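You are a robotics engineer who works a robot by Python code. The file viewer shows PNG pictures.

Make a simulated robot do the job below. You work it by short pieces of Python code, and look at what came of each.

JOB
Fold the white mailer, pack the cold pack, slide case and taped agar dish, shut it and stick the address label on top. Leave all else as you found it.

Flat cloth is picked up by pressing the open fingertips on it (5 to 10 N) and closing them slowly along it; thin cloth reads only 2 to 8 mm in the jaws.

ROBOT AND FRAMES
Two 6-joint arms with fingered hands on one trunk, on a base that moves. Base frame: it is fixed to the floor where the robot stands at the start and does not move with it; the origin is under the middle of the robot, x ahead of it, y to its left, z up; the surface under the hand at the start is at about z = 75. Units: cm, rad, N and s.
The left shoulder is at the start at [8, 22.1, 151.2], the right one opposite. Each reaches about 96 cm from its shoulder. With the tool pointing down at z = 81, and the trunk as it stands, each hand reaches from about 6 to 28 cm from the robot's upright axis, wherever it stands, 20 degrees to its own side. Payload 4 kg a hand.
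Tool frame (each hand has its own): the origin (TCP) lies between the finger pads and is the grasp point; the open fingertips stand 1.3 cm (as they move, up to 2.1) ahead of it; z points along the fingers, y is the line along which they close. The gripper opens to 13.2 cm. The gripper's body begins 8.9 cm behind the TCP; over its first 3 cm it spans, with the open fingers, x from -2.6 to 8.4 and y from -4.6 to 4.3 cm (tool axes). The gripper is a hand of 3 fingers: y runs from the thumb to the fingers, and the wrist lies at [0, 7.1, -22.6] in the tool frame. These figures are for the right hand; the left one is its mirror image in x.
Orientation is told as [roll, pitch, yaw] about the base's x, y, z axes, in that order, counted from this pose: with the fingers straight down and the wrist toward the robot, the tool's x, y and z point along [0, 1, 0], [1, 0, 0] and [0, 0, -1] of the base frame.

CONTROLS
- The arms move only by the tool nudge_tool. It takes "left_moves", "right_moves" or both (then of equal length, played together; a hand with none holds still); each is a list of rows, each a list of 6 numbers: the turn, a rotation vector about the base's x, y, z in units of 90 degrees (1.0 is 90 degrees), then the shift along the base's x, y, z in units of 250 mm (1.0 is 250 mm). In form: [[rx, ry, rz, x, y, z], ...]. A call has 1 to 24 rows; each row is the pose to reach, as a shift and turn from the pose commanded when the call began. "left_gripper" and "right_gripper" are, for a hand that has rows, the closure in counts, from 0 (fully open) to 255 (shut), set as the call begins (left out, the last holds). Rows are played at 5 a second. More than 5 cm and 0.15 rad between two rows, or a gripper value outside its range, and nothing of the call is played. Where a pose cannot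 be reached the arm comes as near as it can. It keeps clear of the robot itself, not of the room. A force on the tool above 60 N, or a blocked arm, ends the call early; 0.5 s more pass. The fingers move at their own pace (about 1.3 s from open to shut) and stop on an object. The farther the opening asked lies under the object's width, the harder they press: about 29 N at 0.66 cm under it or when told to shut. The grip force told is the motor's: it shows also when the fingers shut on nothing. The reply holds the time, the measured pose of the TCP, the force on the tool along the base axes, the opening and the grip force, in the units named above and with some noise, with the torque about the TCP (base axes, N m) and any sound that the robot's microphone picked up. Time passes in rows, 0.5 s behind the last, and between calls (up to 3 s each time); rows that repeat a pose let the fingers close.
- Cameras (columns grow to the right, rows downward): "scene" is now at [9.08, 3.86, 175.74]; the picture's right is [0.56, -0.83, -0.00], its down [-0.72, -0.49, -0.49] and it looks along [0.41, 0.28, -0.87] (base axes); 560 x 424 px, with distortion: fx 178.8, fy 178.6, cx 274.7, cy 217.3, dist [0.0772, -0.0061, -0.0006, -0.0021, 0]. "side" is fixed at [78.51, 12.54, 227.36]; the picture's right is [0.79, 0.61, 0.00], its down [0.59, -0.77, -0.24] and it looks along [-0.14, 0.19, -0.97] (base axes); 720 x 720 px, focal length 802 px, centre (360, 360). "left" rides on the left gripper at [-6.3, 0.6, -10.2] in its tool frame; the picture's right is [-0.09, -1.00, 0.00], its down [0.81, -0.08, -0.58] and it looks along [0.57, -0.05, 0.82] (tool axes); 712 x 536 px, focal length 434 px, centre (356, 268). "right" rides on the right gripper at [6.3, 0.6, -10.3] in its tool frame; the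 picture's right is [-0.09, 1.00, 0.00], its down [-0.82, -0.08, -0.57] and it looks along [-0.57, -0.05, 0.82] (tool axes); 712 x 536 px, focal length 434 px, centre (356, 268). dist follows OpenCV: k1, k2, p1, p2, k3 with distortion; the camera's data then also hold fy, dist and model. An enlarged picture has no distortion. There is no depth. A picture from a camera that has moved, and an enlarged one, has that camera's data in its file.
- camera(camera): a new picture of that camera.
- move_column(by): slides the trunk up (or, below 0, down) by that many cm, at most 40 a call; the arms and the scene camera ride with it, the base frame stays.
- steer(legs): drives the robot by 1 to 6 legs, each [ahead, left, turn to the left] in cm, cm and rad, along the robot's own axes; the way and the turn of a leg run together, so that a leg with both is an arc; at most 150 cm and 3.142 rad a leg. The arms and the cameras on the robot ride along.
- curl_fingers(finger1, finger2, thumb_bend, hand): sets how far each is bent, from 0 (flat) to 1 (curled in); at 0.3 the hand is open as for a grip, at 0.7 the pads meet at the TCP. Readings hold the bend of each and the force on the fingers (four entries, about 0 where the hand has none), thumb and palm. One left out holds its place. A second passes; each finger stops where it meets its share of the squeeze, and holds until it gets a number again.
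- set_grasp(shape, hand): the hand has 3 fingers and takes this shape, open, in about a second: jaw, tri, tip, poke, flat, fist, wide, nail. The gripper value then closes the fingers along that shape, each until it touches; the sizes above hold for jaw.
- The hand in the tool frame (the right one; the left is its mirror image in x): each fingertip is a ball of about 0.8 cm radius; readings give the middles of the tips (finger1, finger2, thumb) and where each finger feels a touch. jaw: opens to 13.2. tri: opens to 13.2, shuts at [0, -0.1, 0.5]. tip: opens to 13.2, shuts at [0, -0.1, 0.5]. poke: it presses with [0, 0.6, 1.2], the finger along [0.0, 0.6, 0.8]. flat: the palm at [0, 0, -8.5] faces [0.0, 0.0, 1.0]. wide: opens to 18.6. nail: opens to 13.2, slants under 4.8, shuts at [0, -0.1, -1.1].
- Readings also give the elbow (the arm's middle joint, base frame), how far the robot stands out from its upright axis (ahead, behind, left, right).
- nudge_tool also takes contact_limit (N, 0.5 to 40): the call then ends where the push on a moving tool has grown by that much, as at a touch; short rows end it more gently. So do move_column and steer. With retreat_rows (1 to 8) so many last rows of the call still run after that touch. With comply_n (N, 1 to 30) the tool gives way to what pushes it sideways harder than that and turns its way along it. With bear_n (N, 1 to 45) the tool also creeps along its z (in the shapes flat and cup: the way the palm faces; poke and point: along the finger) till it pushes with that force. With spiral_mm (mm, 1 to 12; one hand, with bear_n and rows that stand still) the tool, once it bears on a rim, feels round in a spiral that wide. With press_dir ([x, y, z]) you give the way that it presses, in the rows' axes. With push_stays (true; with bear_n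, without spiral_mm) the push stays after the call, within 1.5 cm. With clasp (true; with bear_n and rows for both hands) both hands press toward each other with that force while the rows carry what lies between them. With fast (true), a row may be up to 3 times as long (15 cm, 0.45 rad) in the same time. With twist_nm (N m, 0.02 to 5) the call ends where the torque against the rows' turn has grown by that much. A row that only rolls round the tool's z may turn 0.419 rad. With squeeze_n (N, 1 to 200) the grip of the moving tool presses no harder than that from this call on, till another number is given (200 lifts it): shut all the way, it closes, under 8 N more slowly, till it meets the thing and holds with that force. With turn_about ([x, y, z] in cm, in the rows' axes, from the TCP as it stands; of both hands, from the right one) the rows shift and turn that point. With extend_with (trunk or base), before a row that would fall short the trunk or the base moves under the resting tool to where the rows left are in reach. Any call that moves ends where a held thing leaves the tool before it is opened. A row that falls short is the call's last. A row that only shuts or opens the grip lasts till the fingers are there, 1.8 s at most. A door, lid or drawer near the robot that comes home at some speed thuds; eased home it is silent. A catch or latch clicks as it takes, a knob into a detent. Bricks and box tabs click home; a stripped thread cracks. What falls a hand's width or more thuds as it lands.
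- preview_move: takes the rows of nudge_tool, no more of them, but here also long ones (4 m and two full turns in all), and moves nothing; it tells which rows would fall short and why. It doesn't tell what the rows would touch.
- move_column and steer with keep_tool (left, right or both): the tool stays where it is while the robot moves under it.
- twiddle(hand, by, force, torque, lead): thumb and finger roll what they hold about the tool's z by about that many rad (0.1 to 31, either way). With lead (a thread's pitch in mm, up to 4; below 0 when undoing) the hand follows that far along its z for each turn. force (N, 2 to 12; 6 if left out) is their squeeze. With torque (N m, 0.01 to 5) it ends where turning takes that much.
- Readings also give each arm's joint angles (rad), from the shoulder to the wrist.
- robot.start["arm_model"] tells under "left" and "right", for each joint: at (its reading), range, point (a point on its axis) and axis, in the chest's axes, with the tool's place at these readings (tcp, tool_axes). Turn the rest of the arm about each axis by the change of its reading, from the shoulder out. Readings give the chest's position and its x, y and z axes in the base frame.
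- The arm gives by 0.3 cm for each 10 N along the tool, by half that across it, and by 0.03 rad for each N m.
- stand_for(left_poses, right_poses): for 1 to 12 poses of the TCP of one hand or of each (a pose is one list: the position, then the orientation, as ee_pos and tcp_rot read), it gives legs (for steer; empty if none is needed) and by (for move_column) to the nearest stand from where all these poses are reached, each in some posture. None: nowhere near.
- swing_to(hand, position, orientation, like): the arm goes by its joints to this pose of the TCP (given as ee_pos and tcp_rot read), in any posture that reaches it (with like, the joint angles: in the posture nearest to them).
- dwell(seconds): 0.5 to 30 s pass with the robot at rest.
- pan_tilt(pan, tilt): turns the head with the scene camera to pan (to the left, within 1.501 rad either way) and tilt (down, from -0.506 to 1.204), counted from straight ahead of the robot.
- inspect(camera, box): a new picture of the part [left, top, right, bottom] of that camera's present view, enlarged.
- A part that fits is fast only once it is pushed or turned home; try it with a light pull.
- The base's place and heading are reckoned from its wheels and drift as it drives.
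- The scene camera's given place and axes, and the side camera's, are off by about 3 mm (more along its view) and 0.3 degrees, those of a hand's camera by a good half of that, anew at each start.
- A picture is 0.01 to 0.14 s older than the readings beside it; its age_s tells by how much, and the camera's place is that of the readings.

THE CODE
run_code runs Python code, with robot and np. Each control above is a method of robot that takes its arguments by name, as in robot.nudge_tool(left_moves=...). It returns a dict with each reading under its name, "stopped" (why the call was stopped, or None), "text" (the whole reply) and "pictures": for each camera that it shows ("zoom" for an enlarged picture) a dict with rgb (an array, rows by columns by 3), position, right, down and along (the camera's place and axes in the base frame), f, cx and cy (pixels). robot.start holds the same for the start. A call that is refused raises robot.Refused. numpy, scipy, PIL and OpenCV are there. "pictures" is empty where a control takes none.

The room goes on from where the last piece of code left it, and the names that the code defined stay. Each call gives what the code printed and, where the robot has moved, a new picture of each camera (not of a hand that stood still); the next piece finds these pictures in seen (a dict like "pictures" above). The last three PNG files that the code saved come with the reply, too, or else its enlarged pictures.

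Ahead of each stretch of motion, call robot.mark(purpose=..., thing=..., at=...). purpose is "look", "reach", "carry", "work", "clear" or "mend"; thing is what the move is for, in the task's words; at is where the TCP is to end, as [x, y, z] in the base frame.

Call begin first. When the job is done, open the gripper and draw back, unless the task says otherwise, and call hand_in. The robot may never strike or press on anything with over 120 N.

Request:
begin()

```text
The code runs in /workdir/runs/start0.
clock: 0.0
left_ee_pos: [72.82, 22.16, 98.04]
left_tcp_rot: [-0.002, -0.499, -0.001]
left_ft_force: [-0.3, -0.6, -0.1]
left_moment: [0.01, 0.0, 0.0]
left_grip_width: 13.18
left_grip_force: 0.0
left_shape: jaw
left_bend: [0.3, 0.3, 0.3]
left_finger forces: [0.0, 0.0, 0.1, 0.0, 0.0, 0.0]
left_fingertips: [[-1.1, 7.45, 0.48], [1.22, 7.41, 0.56], [0.05, -7.54, 0.38]]
left_joint angles: [0.0, 0.641, 0.0, 0.986, 0.0, -1.824, 0.0]
left_elbow: [33.56, 22.13, 123.18]
right_ee_pos: [53.51, 7.83, 93.07]
right_tcp_rot: [-0.003, 0.001, 0.0]
right_ft_force: [-0.2, 0.5, -0.3]
right_moment: [0.0, 0.01, 0.01]
right_grip_width: 13.19
right_grip_force: 0.1
right_shape: jaw
right_bend: [0.3, 0.3, 0.3]
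right_finger forces: [0.1, 0.0, 0.0, 0.0, 0.0, 0.0]
right_fingertips: [[1.3, 7.42, 0.44], [-1.21, 7.44, 0.47], [0.01, -7.47, 0.4]]
right_joint angles: [-0.52, 0.691, 0.0, 0.726, 0.361, -2.019, 0.576]
right_elbow: [31.15, -8.59, 124.5]
trunk travel left (down, up): [-76.4, 7.6]
robot x, y, heading: [-0.13, 0.01, 0.001]
stands out: [80.7, 29.0, 29.4, 31.7]
chest position: [0.48, 0.13, 151.17]
chest axes: [[1.0, 0.0, -0.0034], [0.0, 1.0, -0.0008], [0.0034, 0.0008, 1.0]]
head pan, tilt: [0.595, 1.054]
at 0 s; pictures: scene, right, left, side
```

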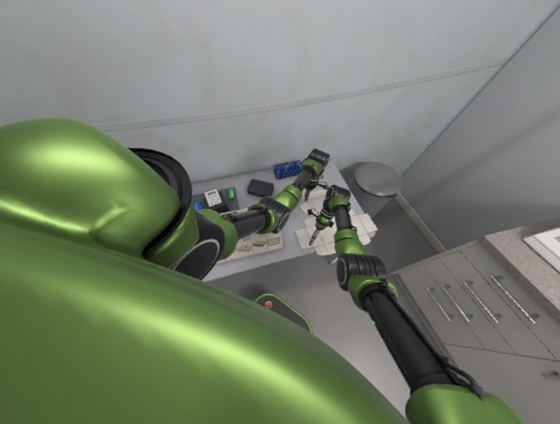

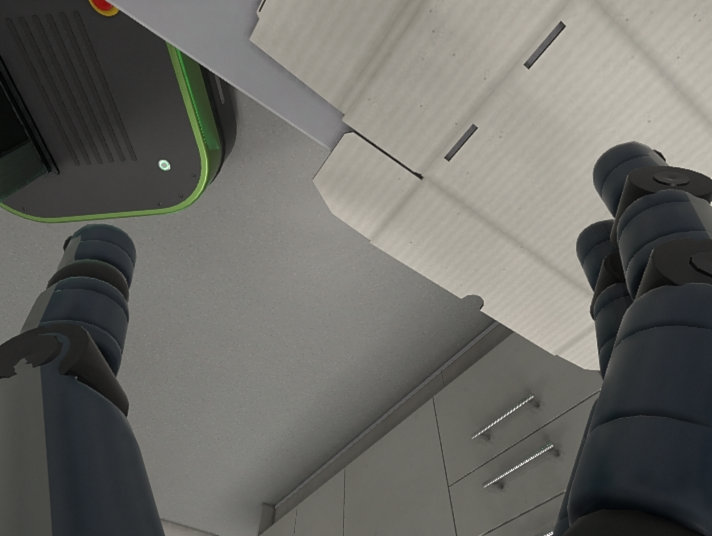

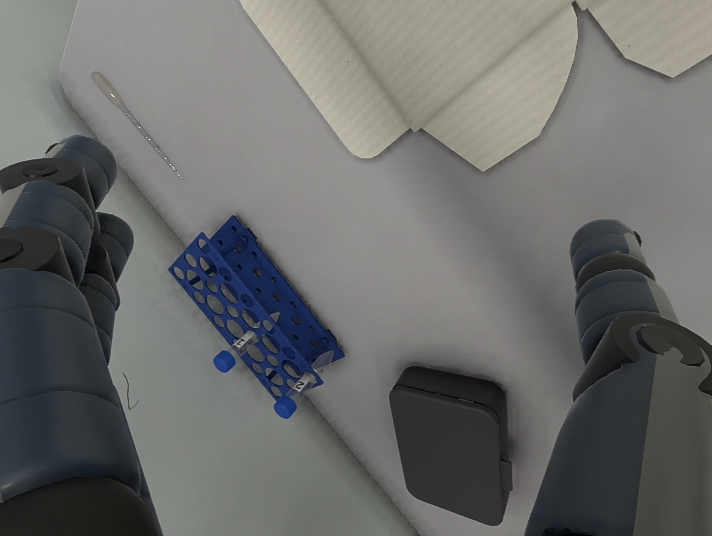

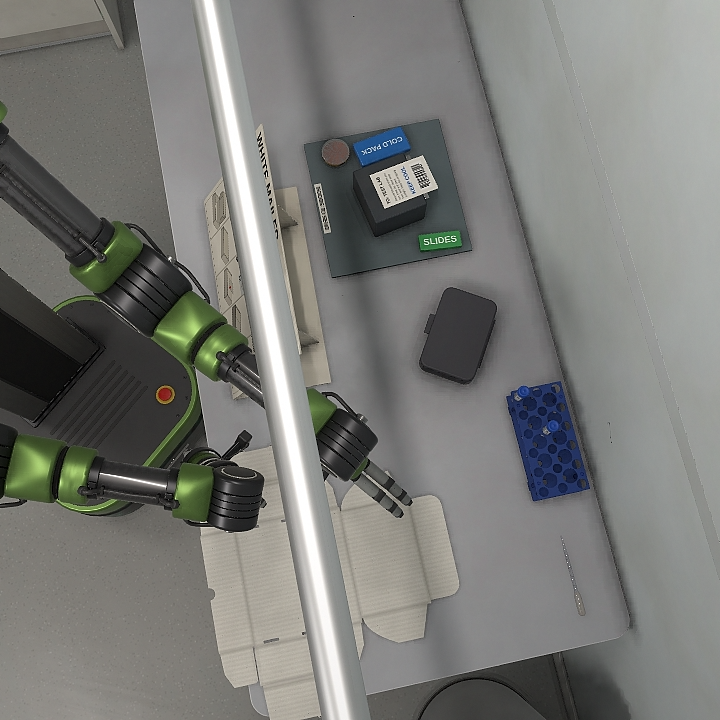

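```python
print(robot.start.keys())
for k,v in robot.start.items():
    if k not in ('pictures','text'): print(k, v)
from PIL import Image
def save(p,name): Image.fromarray(np.asarray(p['rgb']).astype(np.uint8)).save(name)
r=robot.inspect(camera='side', box=[180,110,360,420]); save(r['pictures']['zoom'],'a.png')
r=robot.inspect(camera='side', box=[290,100,490,300]); save(r['pictures']['zoom'],'b.png')
r=robot.inspect(camera='side', box=[180,430,470,720]); save(r['pictures']['zoom'],'c.png')
print({k:v for k,v in r['pictures']['zoom'].items() if k!='rgb'})
```

```text
dict_keys(['stopped', 'text', 'clock', 'left_ee_pos', 'left_tcp_rot', 'left_ft_force', 'left_moment', 'left_grip_width', 'left_grip_force', 'left_shape', 'left_bend', 'left_finger forces', 'left_fingertips', 'left_joint angles', 'left_elbow', 'right_ee_pos', 'right_tcp_rot', 'right_ft_force', 'right_moment', 'right_grip_width', 'right_grip_force', 'right_shape', 'right_bend', 'right_finger forces', 'right_fingertips', 'right_joint angles', 'right_elbow', 'trunk travel left (down, up)', 'robot x, y, heading', 'stands out', 'chest position', 'chest axes', 'head pan, tilt', 'pictures', 'arm_model'])
stopped None
clock 0.0
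left_ee_pos [72.82, 22.16, 98.04]
left_tcp_rot [-0.002, -0.499, -0.001]
left_ft_force [-0.3, -0.6, -0.1]
left_moment [0.01, 0.0, 0.0]
left_grip_width 13.18
left_grip_force 0.0
left_shape jaw
left_bend [0.3, 0.3, 0.3]
left_finger forces [0.0, 0.0, 0.1, 0.0, 0.0, 0.0]
left_fingertips [[-1.1, 7.45, 0.48], [1.22, 7.41, 0.56], [0.05, -7.54, 0.38]]
left_joint angles [0.0, 0.641, 0.0, 0.986, 0.0, -1.824, 0.0]
left_elbow [33.56, 22.13, 123.18]
right_ee_pos [53.51, 7.83, 93.07]
right_tcp_rot [-0.003, 0.001, 0.0]
right_ft_force [-0.2, 0.5, -0.3]
right_moment [0.0, 0.01, 0.01]
right_grip_width 13.19
right_grip_force 0.1
right_shape jaw
right_bend [0.3, 0.3, 0.3]
right_finger forces [0.1, 0.0, 0.0, 0.0, 0.0, 0.0]
right_fingertips [[1.3, 7.42, 0.44], [-1.21, 7.44, 0.47], [0.01, -7.47, 0.4]]
right_joint angles [-0.52, 0.691, 0.0, 0.726, 0.361, -2.019, 0.576]
right_elbow [31.15, -8.59, 124.5]
trunk travel left (down, up) [-76.4, 7.6]
robot x, y, heading [-0.13, 0.01, 0.001]
stands out [80.7, 29.0, 29.4, 31.7]
chest position [0.48, 0.13, 151.17]
chest axes [[1.0, 0.0, -0.0034], [0.0, 1.0, -0.0008], [0.0034, 0.0008, 1.0]]
head pan, tilt [0.595, 1.054]
arm_model {'left': {'at': [0.0, 0.64106, 0.0, 0.98663, 0.0, -1.82352, 0.0], 'range': [[-1.8675, 1.8675], [-1.15192, 2.16421], [0.0, 0.0], [0.03491, 2.56563], [-2.86234, 2.86234], [-2.00713, 2.00713], [-3.00197, 3.00197]], 'point': [[7.45, 21.95, 10.42], [7.48, 21.95, 0.06], [14.24, 21.96, -8.93], [33.04, 21.98, -27.64], [44.2, 21.98, -30.77], [67.41, 21.98, -29.36], [66.07, 21.99, -36.23]], 'axis': [[-0.0034, -0.0008, 1.0], [0.0001, -1.0, -0.0008], [0.0, 0.0, 0.0], [0.0001, -1.0, -0.0008], [-0.9982, 0.0, -0.0603], [0.0001, -1.0, -0.0009], [0.1913, -0.0008, 0.9815]], 'slides': [False, False, False, False, False, False, False], 'tcp': [72.16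, 22.0, -52.53], 'tool_axes': [[-0.0001, 1.0, 0.0009], [0.8748, -0.0004, 0.4844], [0.4844, 0.0008, -0.8748]]}, 'right': {'at': [-0.51976, 0.69185, 0.0, 0.72658, 0.36093, -2.01917, 0.57596], 'range': [[-1.8675, 1.8675], [-1.15192, 2.16421], [0.0, 0.0], [0.03491, 2.56563], [-2.86234, 2.86234], [-2.00713, 2.00713], [-3.00197, 3.00197]], 'point': [[7.45, -22.22, 10.38], [7.48, -22.21, 0.02], [13.74, -18.64, -8.62], [30.87, -8.86, -26.34], [39.78, -3.76, -31.72], [59.74, 7.66, -35.17], [55.27, 7.66, -40.56]], 'axis': [[0.0034, 0.0008, -1.0], [0.4967, -0.8679, 0.001], [0.0, 0.0, 0.0], [0.4967, -0.8679, 0.001], [0.8584, 0.491, -0.1485], [0.4193, -0.8383, -0.3484], [-0.6384, 0.0006, -0.7697]], 'slides': [False, False, False, False, False, False, False], 'tcp': [52.8, 7.67, -57.77], 'tool_axes': [[0.0, 1.0, 0.0008], [1.0, 0.0, 0.0057], [0.0057, 0.0008, -1.0]]}}
{'position': array([ 78.51,  12.54, 227.36]), 'right': array([0.792 , 0.6106, 0.    ]), 'down': array([ 0.5935, -0.7697, -0.2352]), 'along': array([-0.1436,  0.1863, -0.9719]), 'f': 1992.2, 'cx': 446.9, 'cy': -173.8, 'age_s': 0.135}
at 0 s; pictures: a.png, b.png, c.png
```

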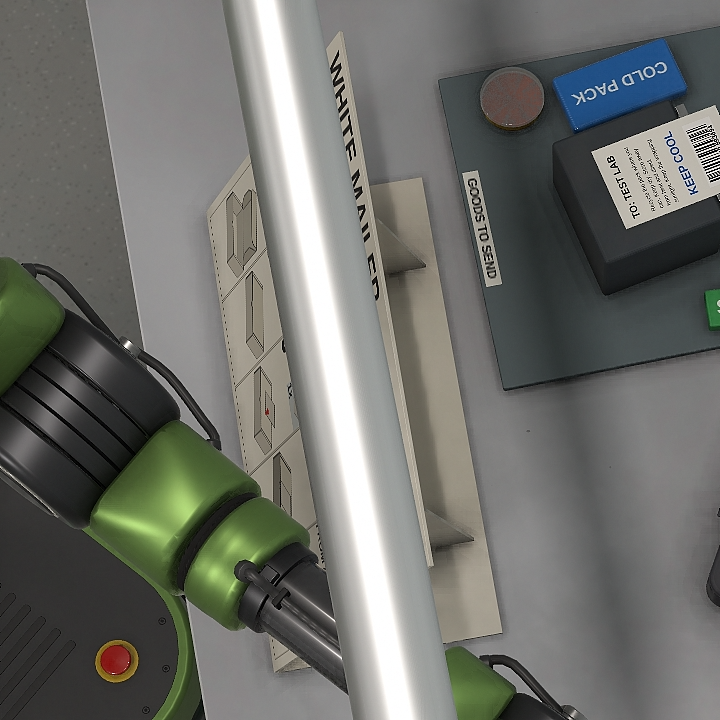

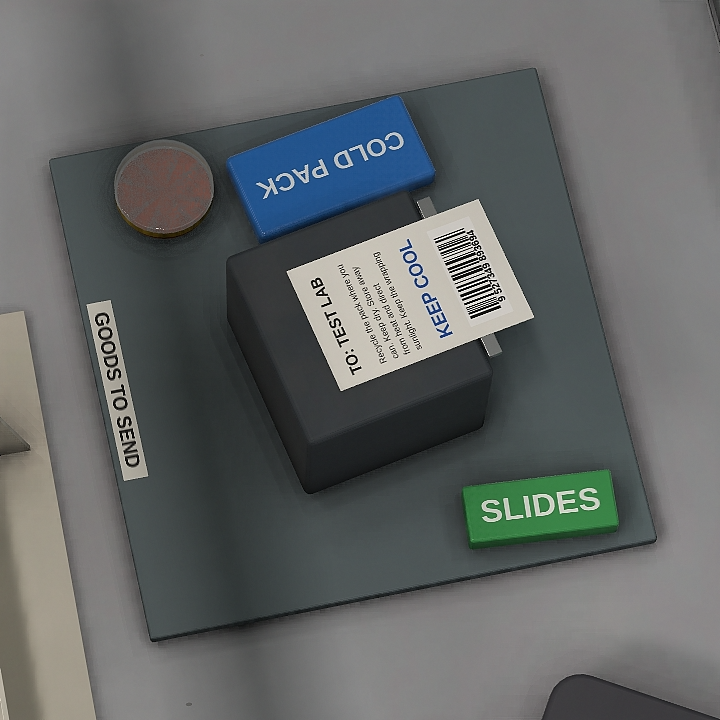

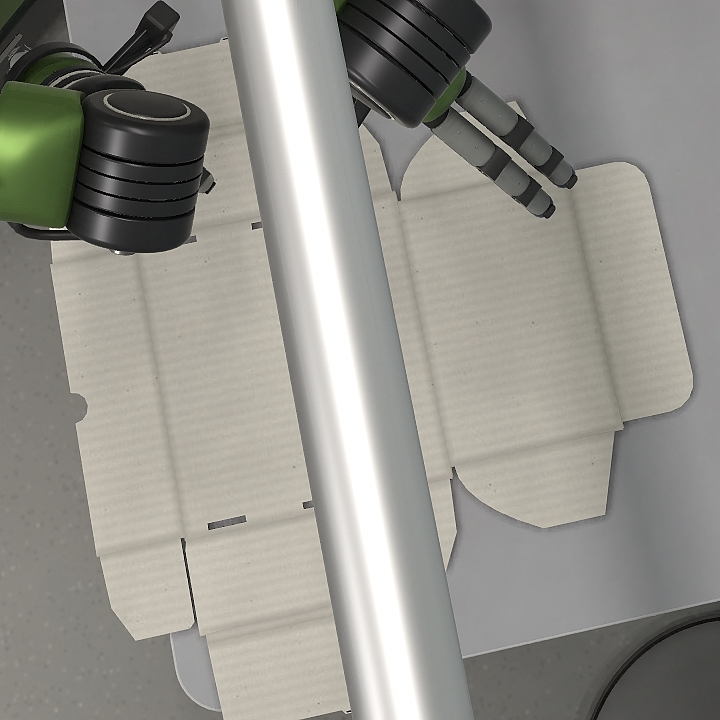

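```python
r=robot.inspect(camera='scene', box=[205,195,300,275]); save(r['pictures']['zoom'],'a.png')
r=robot.inspect(camera='scene', box=[280,170,390,275]); save(r['pictures']['zoom'],'b.png')
r=robot.inspect(camera='scene', box=[170,150,320,280]); save(r['pictures']['zoom'],'c.png')
print(robot.start['text'])
for k,p in robot.start['pictures'].items(): print(k,{a:b for a,b in p.items() if a!='rgb'})
```

```text
clock: 0.0
left_ee_pos: [72.82, 22.16, 98.04]
left_tcp_rot: [-0.002, -0.499, -0.001]
left_ft_force: [-0.3, -0.6, -0.1]
left_moment: [0.01, 0.0, 0.0]
left_grip_width: 13.18
left_grip_force: 0.0
left_shape: jaw
left_bend: [0.3, 0.3, 0.3]
left_finger forces: [0.0, 0.0, 0.1, 0.0, 0.0, 0.0]
left_fingertips: [[-1.1, 7.45, 0.48], [1.22, 7.41, 0.56], [0.05, -7.54, 0.38]]
left_joint angles: [0.0, 0.641, 0.0, 0.986, 0.0, -1.824, 0.0]
left_elbow: [33.56, 22.13, 123.18]
right_ee_pos: [53.51, 7.83, 93.07]
right_tcp_rot: [-0.003, 0.001, 0.0]
right_ft_force: [-0.2, 0.5, -0.3]
right_moment: [0.0, 0.01, 0.01]
right_grip_width: 13.19
right_grip_force: 0.1
right_shape: jaw
right_bend: [0.3, 0.3, 0.3]
right_finger forces: [0.1, 0.0, 0.0, 0.0, 0.0, 0.0]
right_fingertips: [[1.3, 7.42, 0.44], [-1.21, 7.44, 0.47], [0.01, -7.47, 0.4]]
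right_joint angles: [-0.52, 0.691, 0.0, 0.726, 0.361, -2.019, 0.576]
right_elbow: [31.15, -8.59, 124.5]
trunk travel left (down, up): [-76.4, 7.6]
robot x, y, heading: [-0.13, 0.01, 0.001]
stands out: [80.7, 29.0, 29.4, 31.7]
chest position: [0.48, 0.13, 151.17]
chest axes: [[1.0, 0.0, -0.0034], [0.0, 1.0, -0.0008], [0.0034, 0.0008, 1.0]]
head pan, tilt: [0.595, 1.054]
scene {'position': array([  9.08,   3.86, 175.74]), 'right': array([ 0.5611, -0.8278, -0.0012]), 'down': array([-0.7215, -0.4883, -0.4908]), 'along': array([ 0.4057,  0.2763, -0.8713]), 'f': 178.8, 'cx': 274.7, 'cy': 217.3, 'fy': 178.6, 'dist': array([ 0.0772, -0.0061, -0.0006, -0.0021,  0.    ]), 'model': 'radial', 'age_s': 0.118}
right {'position': array([ 54.05,  14.08, 103.25]), 'right': array([ 0.9959, -0.0907, -0.0017]), 'down': array([-0.0731, -0.8137,  0.5766]), 'along': array([-0.0536, -0.5741, -0.817 ]), 'f': 433.8, 'cx': 356.0, 'cy': 268.0, 'age_s': 0.114}
left {'position': array([ 68.42,  15.9 , 107.34]), 'right': array([-0.8737, -0.0925, -0.4777]), 'down': array([-0.3417,  0.8155,  0.467 ]), 'along': array([ 0.3464,  0.5713, -0.7441]), 'f': 433.8, 'cx': 356.0, 'cy': 268.0, 'age_s': 0.116}
side {'position': array([ 78.51,  12.54, 227.36]), 'right': array([0.792 , 0.6106, 0.    ]), 'down': array([ 0.5935, -0.7697, -0.2352]), 'along': array([-0.1436,  0.1863, -0.9719]), 'f': 802.4, 'cx': 360.0, 'cy': 360.0, 'age_s': 0.135}
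at 0 s; pictures: a.png, b.png, c.png
```

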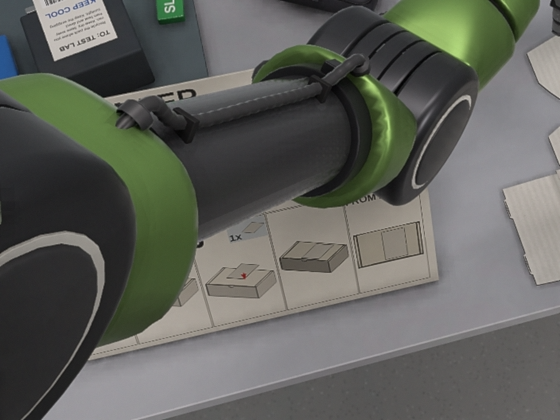

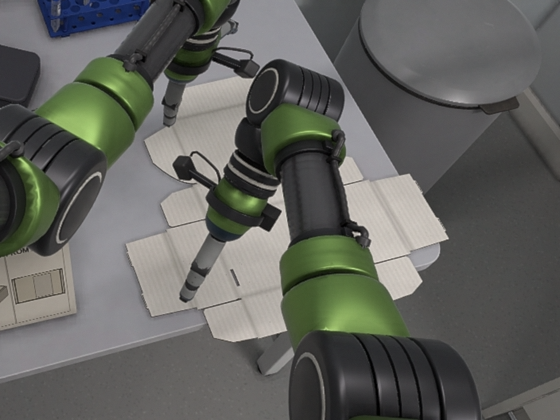

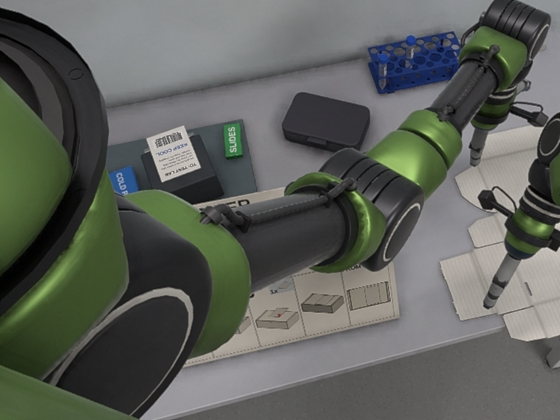

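```python
import cv2
from scipy.spatial.transform import Rotation as Rot
def ray(p,u,v):
    fx=p['f']; fy=p.get('fy',fx)
    if 'dist' in p and p['dist'] is not None:
        K=np.array([[fx,0,p['cx']],[0,fy,p['cy']],[0,0,1.]])
        q=cv2.undistortPoints(np.array([[[u,v]]],float),K,np.array(p['dist'],float))[0,0]
        x,y=q
    else:
        x=(u-p['cx'])/fx; y=(v-p['cy'])/fy
    d=np.array(p['right'])*x+np.array(p['down'])*y+np.array(p['along'])
    return np.array(p['position'],float), d/np.linalg.norm(d)
def hit(p,u,v,z=75.):
    o,d=ray(p,u,v); t=(z-o[2])/d[2]; return o+t*d
def proj(p,X):
    X=np.atleast_2d(np.array(X,float))-np.array(p['position'])
    x=X@np.array(p['right']); y=X@np.array(p['down']); z=X@np.array(p['along'])
    x=x/z;y=y/z
    if 'dist' in p and p['dist'] is not None:
        k1,k2,p1,p2,k3=p['dist']; r2=x*x+y*y; k=1+k1*r2+k2*r2*r2+k3*r2**3
        x,y=x*k+2*p1*x*y+p2*(r2+2*x*x), y*k+p1*(r2+2*y*y)+2*p2*x*y
    return np.stack([x*p['f']+p['cx'], y*p.get('fy',p['f'])+p['cy']],1)
def tri(obs):
    A=np.zeros((3,3));b=np.zeros(3)
    rs=[ray(p,u,v) for p,u,v in obs]
    for o,d in rs:
        M=np.eye(3)-np.outer(d,d);A+=M;b+=M@o
    X=np.linalg.solve(A,b)
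    return X,[round(float(np.linalg.norm(np.cross(X-o,d))),2) for o,d in rs]
np.set_printoptions(precision=2,suppress=True)
P0=robot.start['pictures']
S=P0['side']
for n,(u,v) in dict(edge1=(135,0),edge2=(193,350),corner=(252,715),edge_r=(560,651),corner_r=(630,635),far=(460,0),mat1=(304,144),mat2=(439,119),mat3=(472,251),mat4=(332,278),bd1=(233,400),bd2=(330,383),bd3=(204,200),bd4=(297,187),dish=(335,152),cold=(382,146),slides=(440,241)).items():
    print(n,hit(S,u,v))
Zc=robot.inspect(camera='side', box=[180,430,470,720])['pictures']['zoom']
R0=P0['right'];L0=P0['left']
print(tri([(Zc,135,641),(R0,0,0)]))
print(tri([(Zc,186,540),(R0,0,0)]))
for n,(u,v) in dict(a=(97,556),b=(186,540),c=(135,641),d=(195,628),e=(51,265),f=(453,469),g=(623,428),h=(545,528),i=(606,516),j=(399,195),k=(80,408),sl=(227,522),l=(693,398),m=(645,168)).items():
    print(n,hit(Zc,u,v,75.3))
for n,(u,v) in dict(a=(421,177),b=(314,180),c=(251,40),d=(472,300),e=(345,120),f=(461,142),g=(545,45),h=(372,241),i=(334,148)).items():
    print(n,hit(R0,u,v,75.3))
for n,(u,v) in dict(a=(417,130),b=(484,171),c=(541,135),d=(578,5),e=(673,77)).items():
    print(n,hit(L0,u,v,75.3))
```

```text
edge1 [-32.63  75.92  75.  ]
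edge2 [28.85 23.36 75.  ]
corner [ 80.26 -20.94  75.  ]
edge_r [117.28  21.09  75.  ]
corner_r [125.75  31.06  75.  ]
far [ 23.79 119.41  75.  ]
mat1 [18.37 71.38 75.  ]
mat2 [37.28 93.28 75.  ]
mat3 [60.08 73.5  75.  ]
mat4 [41.24 51.7  75.  ]
bd1 [41.43 20.48 75.  ]
bd2 [54.19 34.56 75.  ]
bd3 [10.   48.95 75.  ]
bd4 [23.31 62.87 75.  ]
dish [24.63 73.89 75.  ]
cold [31.56 80.97 75.  ]
slides [53.69 71.29 75.  ]
(array([ 79.49,   4.86, 145.36]), [9.75, 9.75])
(array([ 77.54,   6.4 , 140.48]), [7.91, 7.91])
a [ 69.13 -16.62  75.3 ]
b [ 73.52 -11.86  75.3 ]
c [ 74.97 -19.36  75.3 ]
d [ 77.81 -16.07  75.3 ]
e [53.22 -2.99 75.3 ]
f [85.81  3.81 75.3 ]
g [93.92 13.67 75.3 ]
h [93.57  4.64 75.3 ]
i [96.58  8.   75.3 ]
j [70.61 16.9  75.3 ]
k [61.54 -9.52 75.3 ]
sl [75.09 -9.09 75.3 ]
l [96.74 18.51 75.3 ]
m [84.07 29.81 75.3 ]
a [57.36  1.66 75.3 ]
b [50.   2.1 75.3]
c [47.65 10.97 75.3 ]
d [61.53 -9.67 75.3 ]
e [52.56  5.97 75.3 ]
f [59.97  3.87 75.3 ]
g [64.53  9.18 75.3 ]
h [53.65 -3.18 75.3 ]
i [51.65  4.22 75.3 ]
a [79.51 25.88 75.3 ]
b [73.76 27.61 75.3 ]
c [70.73 24.18 75.3 ]
d [71.1  16.64 75.3 ]
e [64.93 19.47 75.3 ]
at 0 s; pictures: 008_zoom.png
```

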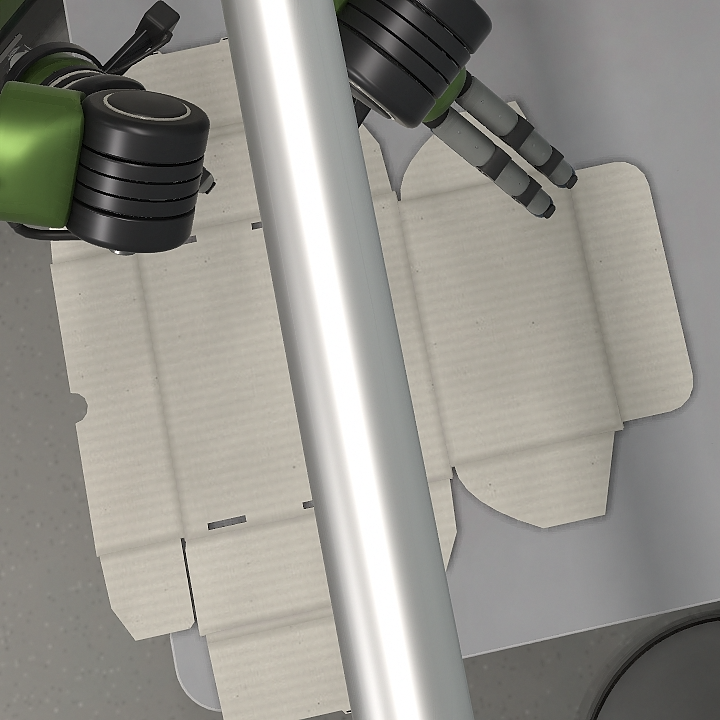

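```python
from PIL import ImageDraw
ang=np.radians(-40.3)
O=np.array([69.5,0.0,0]); U=np.array([np.cos(ang),np.sin(ang),0]); V=np.array([-np.sin(ang),np.cos(ang),0]); Z=np.array([0,0,1.])
def rect(p,ur,vr,z=75.3,s=15,grid=5,O_=None,U_=None,V_=None,name=None):
    O_=O if O_ is None else O_; U_=U if U_ is None else U_; V_=V if V_ is None else V_
    us=np.arange(ur[0],ur[1],1/s); vs=np.arange(vr[1],vr[0],-1/s)
    uu,vv=np.meshgrid(us,vs)
    X=O_[None,:]+uu.reshape(-1,1)*U_+vv.reshape(-1,1)*V_; X[:,2]=z
    q=proj(p,X).astype(np.float32).reshape(len(vs),len(us),2)
    im=cv2.remap(np.asarray(p['rgb']).astype(np.uint8),q[...,0],q[...,1],cv2.INTER_CUBIC)
    I=Image.fromarray(im); d=ImageDraw.Draw(I)
    if grid:
        for a in np.arange(np.ceil(ur[0]/grid)*grid,ur[1],grid):
            for b in np.arange(np.ceil(vr[0]/grid)*grid,vr[1],grid):
                x=(a-ur[0])*s;y=(vr[1]-b)*s; d.line([x-3,y,x+3,y],fill=(255,0,0)); d.line([x,y-3,x,y+3],fill=(255,0,0))
            d.text(((a-ur[0])*s+2,2),'%g'%a,fill=(255,255,0))
        for b in np.arange(np.ceil(vr[0]/grid)*grid,vr[1],grid): d.text((2,(vr[1]-b)*s-10),'%g'%b,fill=(255,255,0))
    if name: I.save(name)
    return I
rect(Zc,(-32,32),(-20,42),name='a.png')
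rect(R0,(-32,32),(-20,42),name='b.png')
rect(L0,(-32,32),(-20,42),name='c.png')
```

```text
at 0 s; pictures: a.png, b.png, c.png
```

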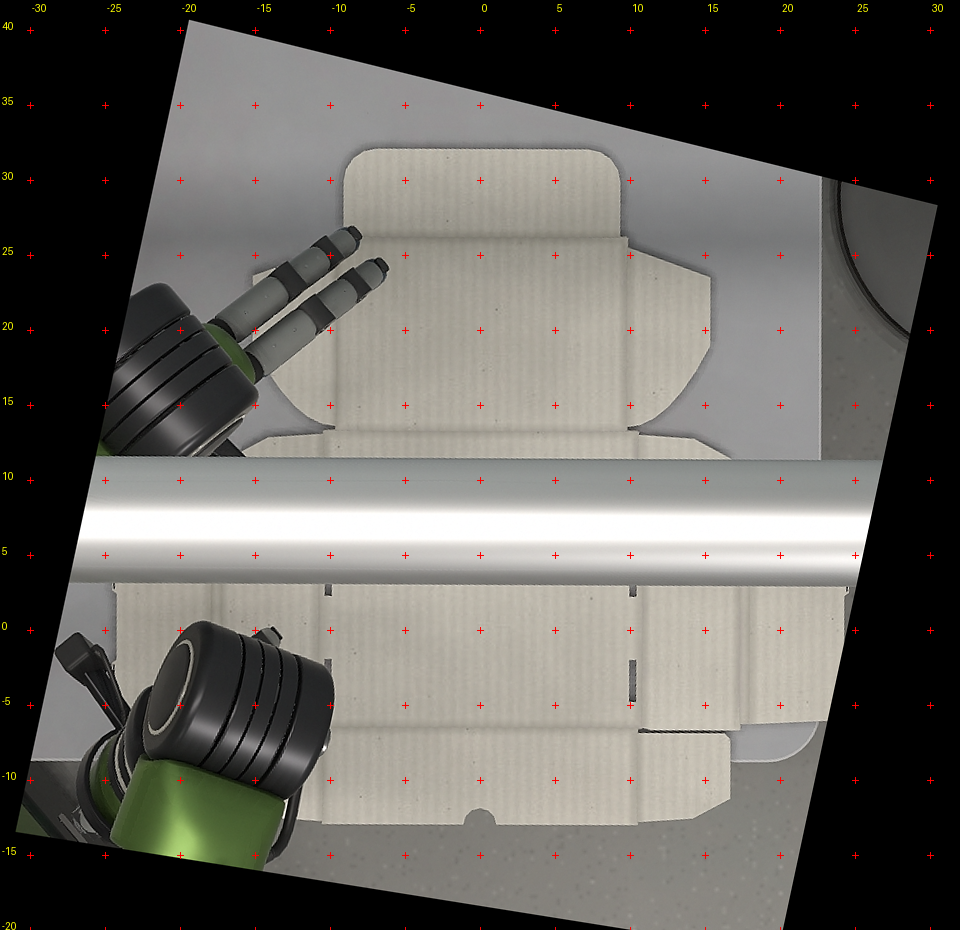

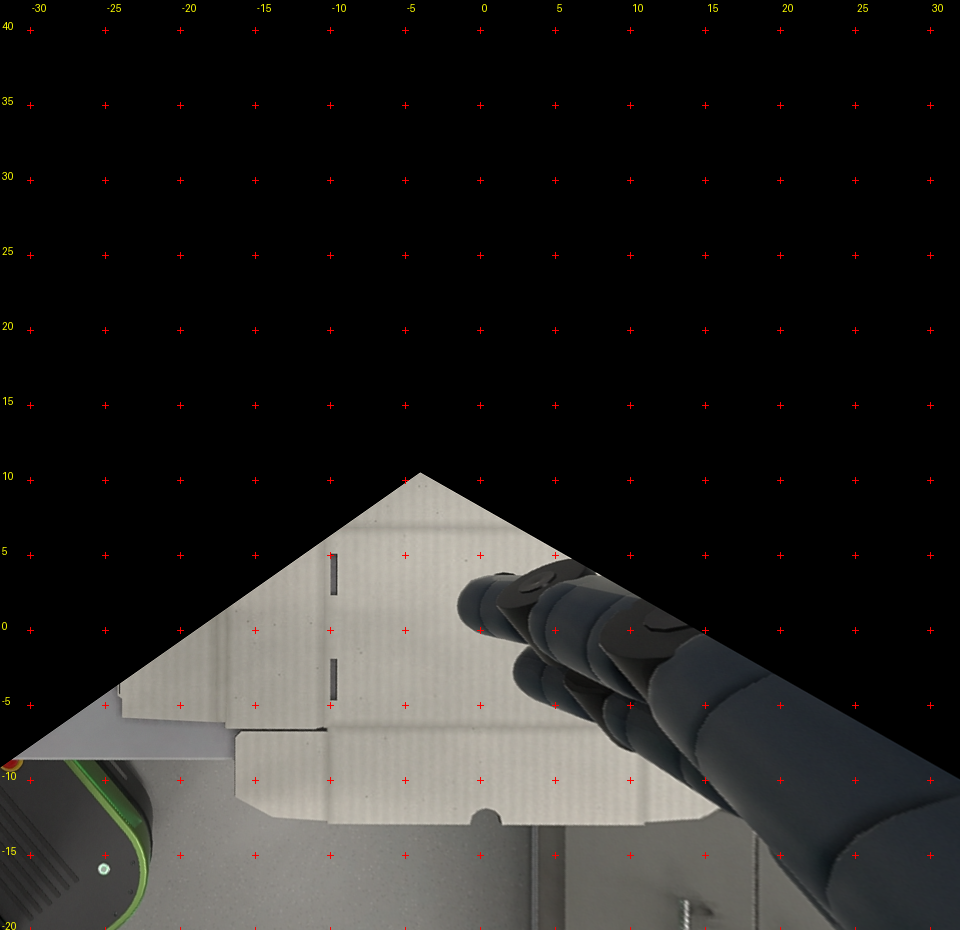

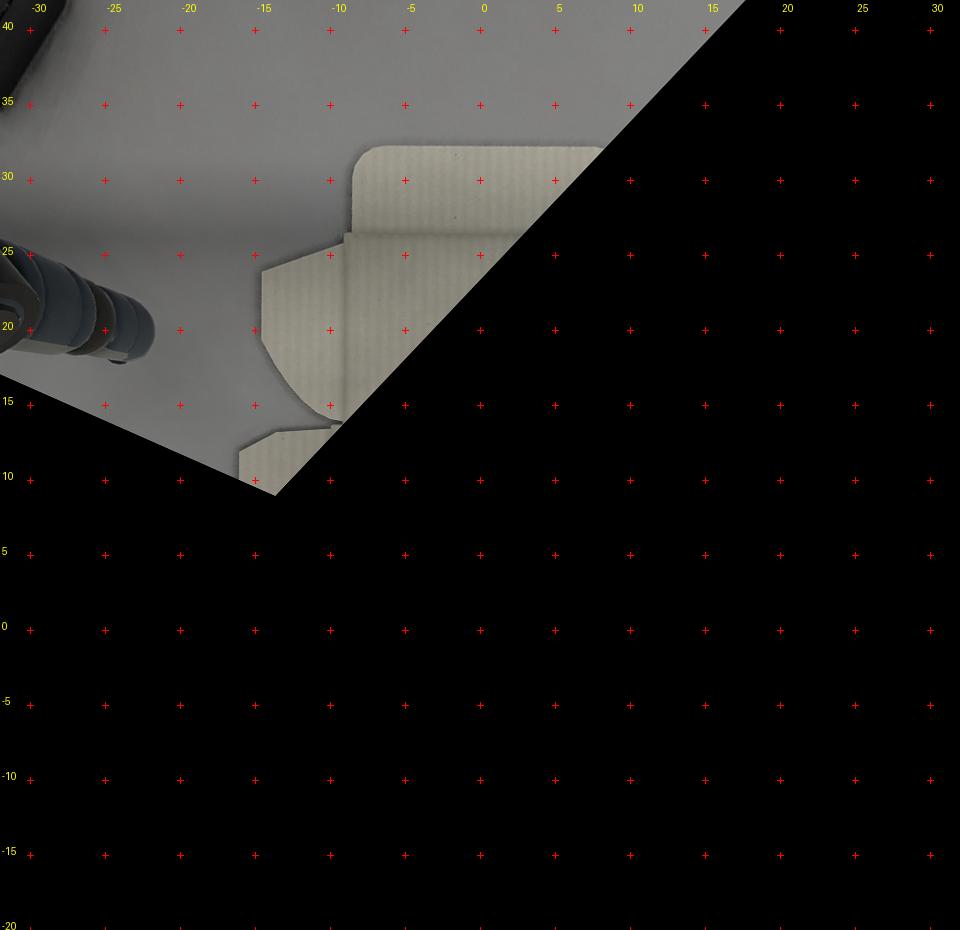

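```python
Sc=robot.camera(camera='scene')['pictures']['scene']
rect(Sc,(-160,140),(-170,100),z=0,s=3.3,grid=20,name='a.png')
rect(S,(-150,60),(-70,90),z=75,s=5,grid=10,name='b.png')
r=robot.inspect(camera='scene', box=[330,180,560,424]); save(r['pictures']['zoom'],'c.png')
def uv(X): X=np.array(X,float)-O; return np.array([X@U,X@V,X[2]])
def W(u,v,z): return O+u*U+v*V+z*Z
print(uv([0,0,0]))
```

```text
[-53.01 -44.95   0.  ]
at 0 s; pictures: a.png, b.png, c.png
```

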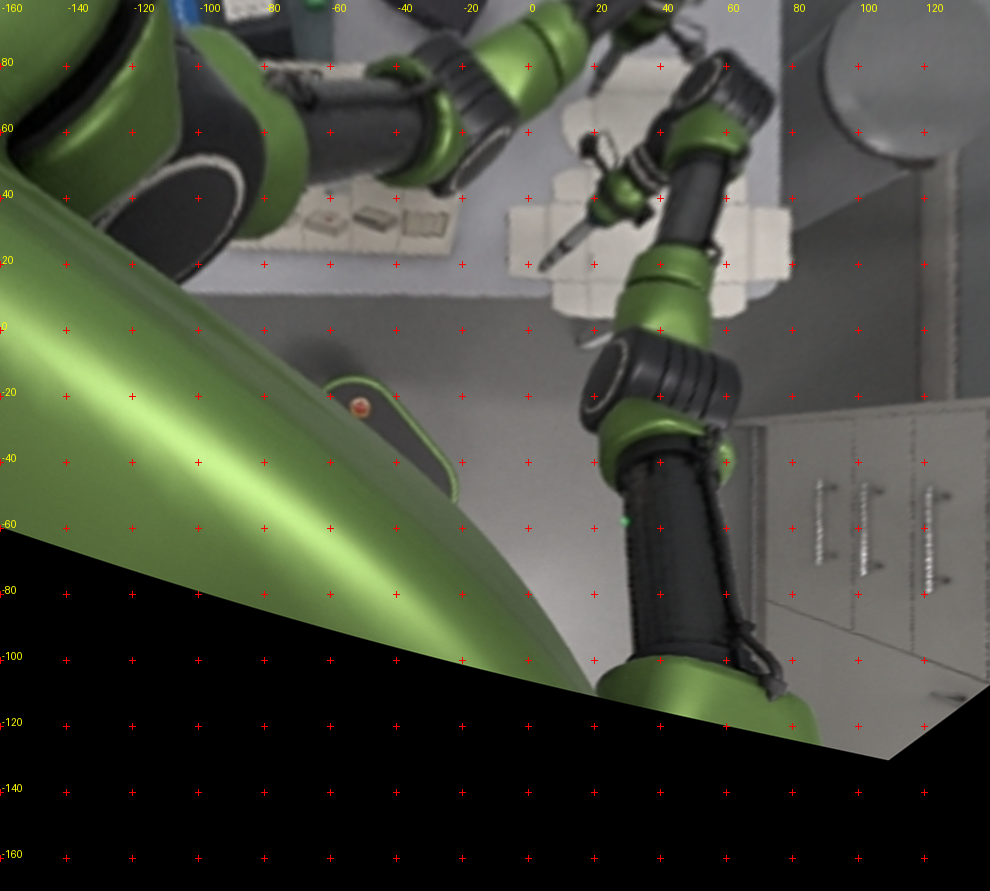

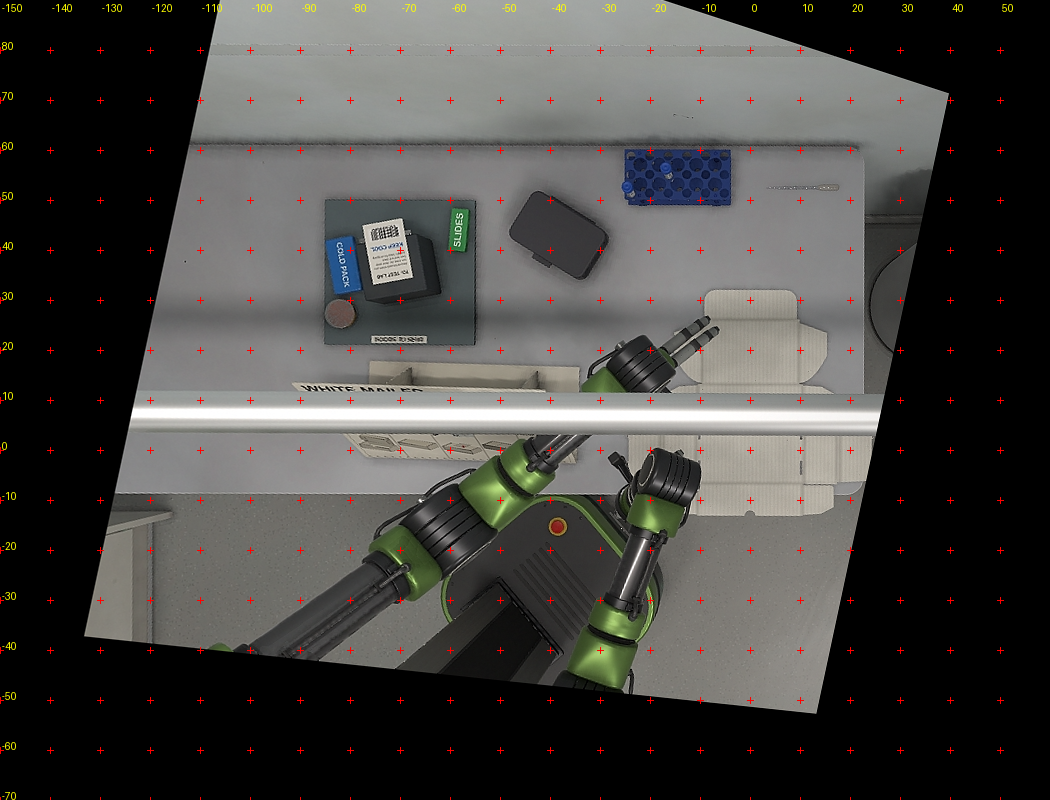

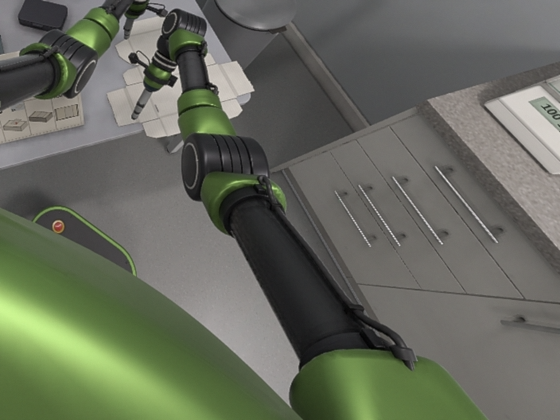

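```python
r=robot.inspect(camera='left', box=[330,0,712,220]); save(r['pictures']['zoom'],'a.png'); ZL=r['pictures']['zoom']
r=robot.inspect(camera='right', box=[230,0,490,220]); save(r['pictures']['zoom'],'b.png'); ZR=r['pictures']['zoom']
r=robot.inspect(camera='scene', box=[290,215,345,265]); save(r['pictures']['zoom'],'c.png')
```

```text
at 0 s; pictures: a.png, b.png, c.png
```

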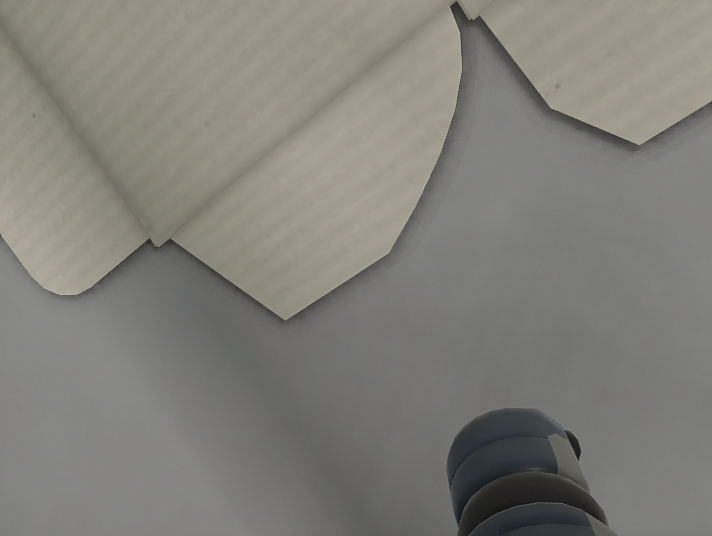

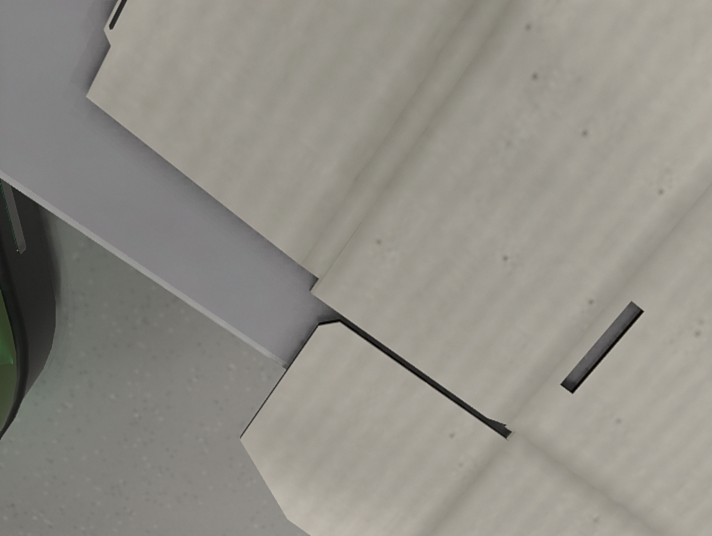

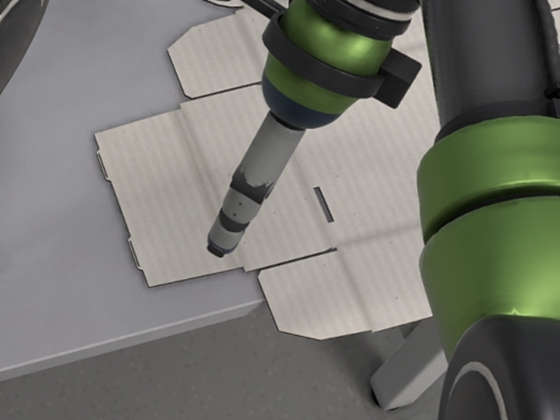

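```python
AM=robot.start['arm_model']
R_DOWN=np.array([[0,1,0],[1,0,0],[0,0,-1.]]).T  # columns tool x,y,z
def rpy2R(rpy): return Rot.from_euler('xyz',rpy).as_matrix()@R_DOWN
def R2rpy(R): return Rot.from_matrix(R@R_DOWN.T).as_euler('xyz')
def rotm(a,t):
    a=np.array(a,float);n=np.linalg.norm(a)
    return np.eye(3) if n==0 else Rot.from_rotvec(a/n*t).as_matrix()
def fk_chest(h,q,links=False):
    m=AM[h];R=np.eye(3);p=np.zeros(3);pts=[]
    for i in range(7):
        P=np.array(m['point'][i]);pts.append(R@P+p)
        if i==2: continue
        Ri=rotm(m['axis'][i],q[i]-m['at'][i]); pi=P-Ri@P
        p=R@pi+p;R=R@Ri
    T=R@np.array(m['tcp'])+p; RT=R@np.array(m['tool_axes']).T
    return (T,RT,pts) if links else (T,RT)
st=robot.start
for h in ('left','right'):
    T,RT=fk_chest(h,st[h+'_joint angles']); C=np.array(st['chest axes']).T
    print(C@T+st['chest position'],st[h+'_ee_pos'],R2rpy(C@RT),st[h+'_tcp_rot'])
    q0=[0]*7
    T,RT,pts=fk_chest(h,q0,True); print(h,T,RT.T,np.array(pts))
    for i in range(7):
        q=list(q0);q[i]=0.1;T2,R2=fk_chest(h,q);print(i,Rot.from_matrix(R2@RT.T).as_rotvec()*10)
```

```text
[72.43 22.09 98.35] [72.82, 22.16, 98.04] [ 0.  -0.5  0. ] [-0.002, -0.499, -0.001]
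left [ 16.9   22.02 -93.45] [[-0.    1.    0.  ]
 [ 0.76 -0.    0.65]
 [ 0.65  0.   -0.76]] [[  7.45  21.95  10.42]
 [  7.48  21.95   0.06]
 [  7.52  21.96 -11.19]
 [ 11.4   21.99 -37.43]
 [  7.64  21.99 -48.39]
 [  7.73  22.01 -71.64]
 [  7.75  22.02 -78.64]]
0 [-0. -0.  1.]
1 [ 0. -1. -0.]
2 [-0.  0. -0.]
3 [ 0. -1. -0.]
4 [-0. -0.  1.]
5 [ 0. -1. -0.]
6 [-0. -0.  1.]
[53.02  7.73 93.15] [53.51, 7.83, 93.07] [-0. -0.  0.] [-0.003, 0.001, 0.0]
right [ 16.89 -22.14 -93.47] [[ 0.    1.    0.  ]
 [ 0.76 -0.    0.65]
 [ 0.65  0.   -0.76]] [[  7.45 -22.22  10.38]
 [  7.48 -22.21   0.02]
 [  7.52 -22.2  -11.23]
 [ 11.41 -22.18 -37.46]
 [  7.65 -22.17 -48.42]
 [  7.73 -22.15 -71.68]
 [  7.75 -22.15 -78.68]]
0 [ 0.  0. -1.]
1 [ 0. -1. -0.]
2 [-0.  0.  0.]
3 [ 0. -1. -0.]
4 [ 0.  0. -1.]
5 [-0. -1. -0.]
6 [ 0.  0. -1.]
at 0 s; pictures: none, as the robot has not moved
```

```python
def Rz(t): c,s=np.cos(t),np.sin(t); return np.array([[c,-s,0],[s,c,0],[0,0,1.]])
def Ry(t): c,s=np.cos(t),np.sin(t); return np.array([[c,0,s],[0,1,0],[-s,0,c]])
def Rx(t): c,s=np.cos(t),np.sin(t); return np.array([[1,0,0],[0,c,-s],[0,s,c]])
KIN={}
for h in ('left','right'):
    T,RT,pts=fk_chest(h,[0]*7,True)
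    u_,_,vt=np.linalg.svd(RT); RT=u_@vt
    KIN[h]=dict(S=pts[1],E=pts[3]-pts[1],F=pts[5]-pts[3],RT=RT,wt=RT.T@(pts[5]-T),sg=1 if h=='left' else -1)
LIM=np.array(AM['left']['range'])
def ik(h,p,R,stand):
    # stand: (x,y,heading,chest z)
    k=KIN[h];sg=k['sg'];C=Rz(stand[2]);c0=np.array([stand[0],stand[1],stand[3]])
    pc=C.T@(np.array(p)-c0);Rc=C.T@R
    w=pc+Rc@k['wt']-k['S']
    a1=np.arctan2(w[1],w[0]);d=np.hypot(w[0],w[1]);D=np.linalg.norm(w)
    l1=np.hypot(k['E'][0],k['E'][2]);l2=np.hypot(k['F'][0],k['F'][2])
    e1=np.arctan2(k['E'][0],-k['E'][2]);e2=np.arctan2(k['F'][0],-k['F'][2])
    cb=(D*D-l1*l1-l2*l2)/(2*l1*l2)
    if abs(cb)>1: return []
    b=np.arccos(cb);q4=b+e1-e2
    q2=np.arctan2(d,-w[2])-np.arctan2(l2*np.sin(b),l1+l2*np.cos(b))-e1
    R3=Rz(a1)@Ry(-(q2+q4));M=R3.T@Rc@k['RT'].T
    a,bb,c=Rot.from_matrix(M).as_euler('ZYZ')
    out=[]
    wrap=lambda x:(x+np.pi)%(2*np.pi)-np.pi
    for (A,B,Cc) in ((a,bb,c),(wrap(a+np.pi),-bb,wrap(c+np.pi))):
        out.append(np.array([sg*a1,q2,0,q4,sg*A,-B,sg*Cc]))
    return out
def margin(q):
    i=[0,1,3,4,5,6]; m=np.minimum(q[i]-LIM[i,0],LIM[i,1]-q[i]); m[2]=min(q[3]-0.3,LIM[3,1]-q[3]); return m.min()
def stand_of(r): 
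    c=r['chest position'];return (c[0],c[1],r['robot x, y, heading'][2],c[2])
for h in ('left','right'):
    print(ik(h,st[h+'_ee_pos'],rpy2R(st[h+'_tcp_rot']),stand_of(st)),st[h+'_joint angles'],KIN[h]['wt'])
TF=np.stack([U,V,Z],1)
def ori(z,y):
    z=np.array(z,float);z/=np.linalg.norm(z);y=np.array(y,float);y=y-z*(y@z);y/=np.linalg.norm(y)
    return TF@np.stack([np.cross(y,z),y,z],1)
HD=ang+np.pi/2
def mkstand(u,v,z,dh=0): p=W(u,v,0);return (p[0],p[1],HD+dh,z)
import warnings;warnings.filterwarnings('ignore')
tests=[('left',(-3,0,77),(0.3,0.3,-1),(-1,0,0)),('left',(-3,0,77),(0.3,0.5,-1),(0,1,0)),('right',(10,0,78),(0,0.3,-1),(1,0,0)),('right',(10,0,78),(0,0,-1),(-1,0,0)),('right',(22,0,74),(-1,0.3,-0.3),(0,0,1)),('right',(13,0,79),(-0.7,0,-1),(0,1,0)),('right',(13,0,79),(-0.7,0,-1),(0,-1,0)),('right',(5,-11,74),(0,1,-0.3),(0,0,1)),('right',(5,12,78),(-1,0,-0.6),(0,0,1)),('right',(5,30,77),(0,0.3,-1),(0,1,0)),('right',(5,30,77),(0,0.0,-1),(0,-1,0))]
for sv,sz in [(-44,150),(-44,140),(-44,130),(-44,120),(-52,140),(-52,130),(-52,120),(-60,125)]:
    s=mkstand(0,sv,sz);print(sv,sz,[round(max([margin(q) for q in ik(h,W(*p),ori(z,y),s)],default=-9),2) for h,p,z,y in tests])
```

```text
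[array([ 0.  ,  0.66,  0.  ,  0.94,  0.  , -1.8 , -0.  ]), array([ 0.  ,  0.66,  0.  ,  0.94, -3.14,  1.8 ,  3.14])] [0.0, 0.641, 0.0, 0.986, 0.0, -1.824, 0.0] [  0.     7.07 -22.57]
[array([-0.52,  0.72,  0.  ,  0.67,  0.36, -2.  ,  0.56]), array([-0.52,  0.72,  0.  ,  0.67, -2.79,  2.  , -2.58])] [-0.52, 0.691, 0.0, 0.726, 0.361, -2.019, 0.576] [  0.01   7.07 -22.56]
-44 150 [np.float64(0.95), np.float64(0.56), np.float64(0.97), np.float64(0.36), -9, np.float64(0.07), np.float64(0.64), np.float64(0.63), -9, -9, -9]
-44 140 [np.float64(0.8), np.float64(0.28), np.float64(0.75), np.float64(0.1), np.float64(0.61), np.float64(-0.25), np.float64(0.43), np.float64(0.63), np.float64(0.63), -9, -9]
-44 130 [np.float64(0.61), np.float64(0.01), np.float64(0.49), np.float64(-0.12), np.float64(0.34), np.float64(-0.49), np.float64(0.32), np.float64(0.61), np.float64(0.33), -9, np.float64(0.23)]
-44 120 [np.float64(0.37), np.float64(-0.27), np.float64(0.26), np.float64(-0.32), np.float64(0.1), np.float64(-0.68), np.float64(0.27), np.float64(0.3), np.float64(0.07), np.float64(0.09), np.float64(0.16)]
-52 140 [np.float64(0.78), np.float64(0.28), np.float64(0.73), np.float64(0.2), np.float64(0.56), np.float64(-0.15), np.float64(0.42), np.float64(0.83), np.float64(0.08), -9, -9]
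-52 130 [np.float64(0.61), np.float64(0.01), np.float64(0.5), np.float64(-0.02), np.float64(0.42), np.float64(-0.42), np.float64(0.31), np.float64(0.67), np.float64(0.45), -9, -9]
-52 120 [np.float64(0.44), np.float64(-0.25), np.float64(0.27), np.float64(-0.22), np.float64(0.17), np.float64(-0.61), np.float64(0.26), np.float64(0.37), np.float64(0.18), -9, -9]
-60 125 [np.float64(0.54), np.float64(-0.06), np.float64(0.42), np.float64(-0.01), np.float64(0.4), np.float64(-0.4), np.float64(0.27), np.float64(0.63), np.float64(0.28), -9, -9]
at 0 s; pictures: none, as the robot has not moved
```

```python
ST=robot.start
def show(r,keys=('ee_pos','tcp_rot','ft_force','grip_width')):
    global ST
    ST=r
    print('t',r['clock'],'stopped:',r['stopped'], '| base',r.get('robot x, y, heading'),'chest',r.get('chest position'))
    for h in ('left','right'):
        if h+'_ee_pos' in r:
            R=TF.T@rpy2R(r[h+'_tcp_rot']); f=TF.T@np.array(r[h+'_ft_force'])
            print(' ',h,'uvz',uv(r[h+'_ee_pos']),'z',R[:,2],'y',R[:,1],'F',f,'w',r[h+'_grip_width'],'g',r[h+'_grip_force'],'ff',r.get(h+'_finger forces'))
    known=('clock','left_','right_','trunk','robot x','stands','chest','head pan')
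    for l in r['text'].split('\n'):
        if not l.startswith(known): print('  >>',l)
def leg_to(x,y,hd,cur):
    th=hd-cur[2]; d=Rz(-cur[2])[:2,:2]@(np.array([x,y])-np.array(cur[:2]))
    if abs(th)>1e-4: d=Rz(-th/2)[:2,:2]@d*(th/2)/np.sin(th/2)
    return [float(d[0]),float(d[1]),float(th)]
s=mkstand(0,-46,140)
leg=leg_to(s[0],s[1],s[2],ST['robot x, y, heading']);print(s,leg)
robot.mark(purpose='reach',thing='white mailer',at=W(-8,7,93).tolist())
r=robot.steer(legs=[leg]);show(r);print(r['pictures'].keys())
```

```text
(np.float64(39.74767014251886), np.float64(-35.08274316600166), np.float64(0.8674286382411818), 140) [22.098378294618943, -50.167137316956605, 0.8664286382411818]
t 3.3 stopped: None | base [40.12, -35.88, 0.858] chest [39.73, -35.42, 151.14]
  left uvz [-20.9   26.24  98.12] z [ 0.01  0.48 -0.88] y [0.01 0.88 0.48] F [ 0.18  0.41 -0.1 ] w 13.18 g 0.0 ff [0.0, 0.0, 0.1, 0.0, 0.0, 0.0]
  right uvz [-6.9   6.73 92.91] z [ 0. -0. -1.] y [ 0.01  1.   -0.  ] F [-0.43 -0.89 -1.3 ] w 13.19 g 0.0 ff [0.0, 0.0, 0.0, 0.1, 0.1, 0.1]
dict_keys([])
at 3 s; pictures: scene, right, left, side
```

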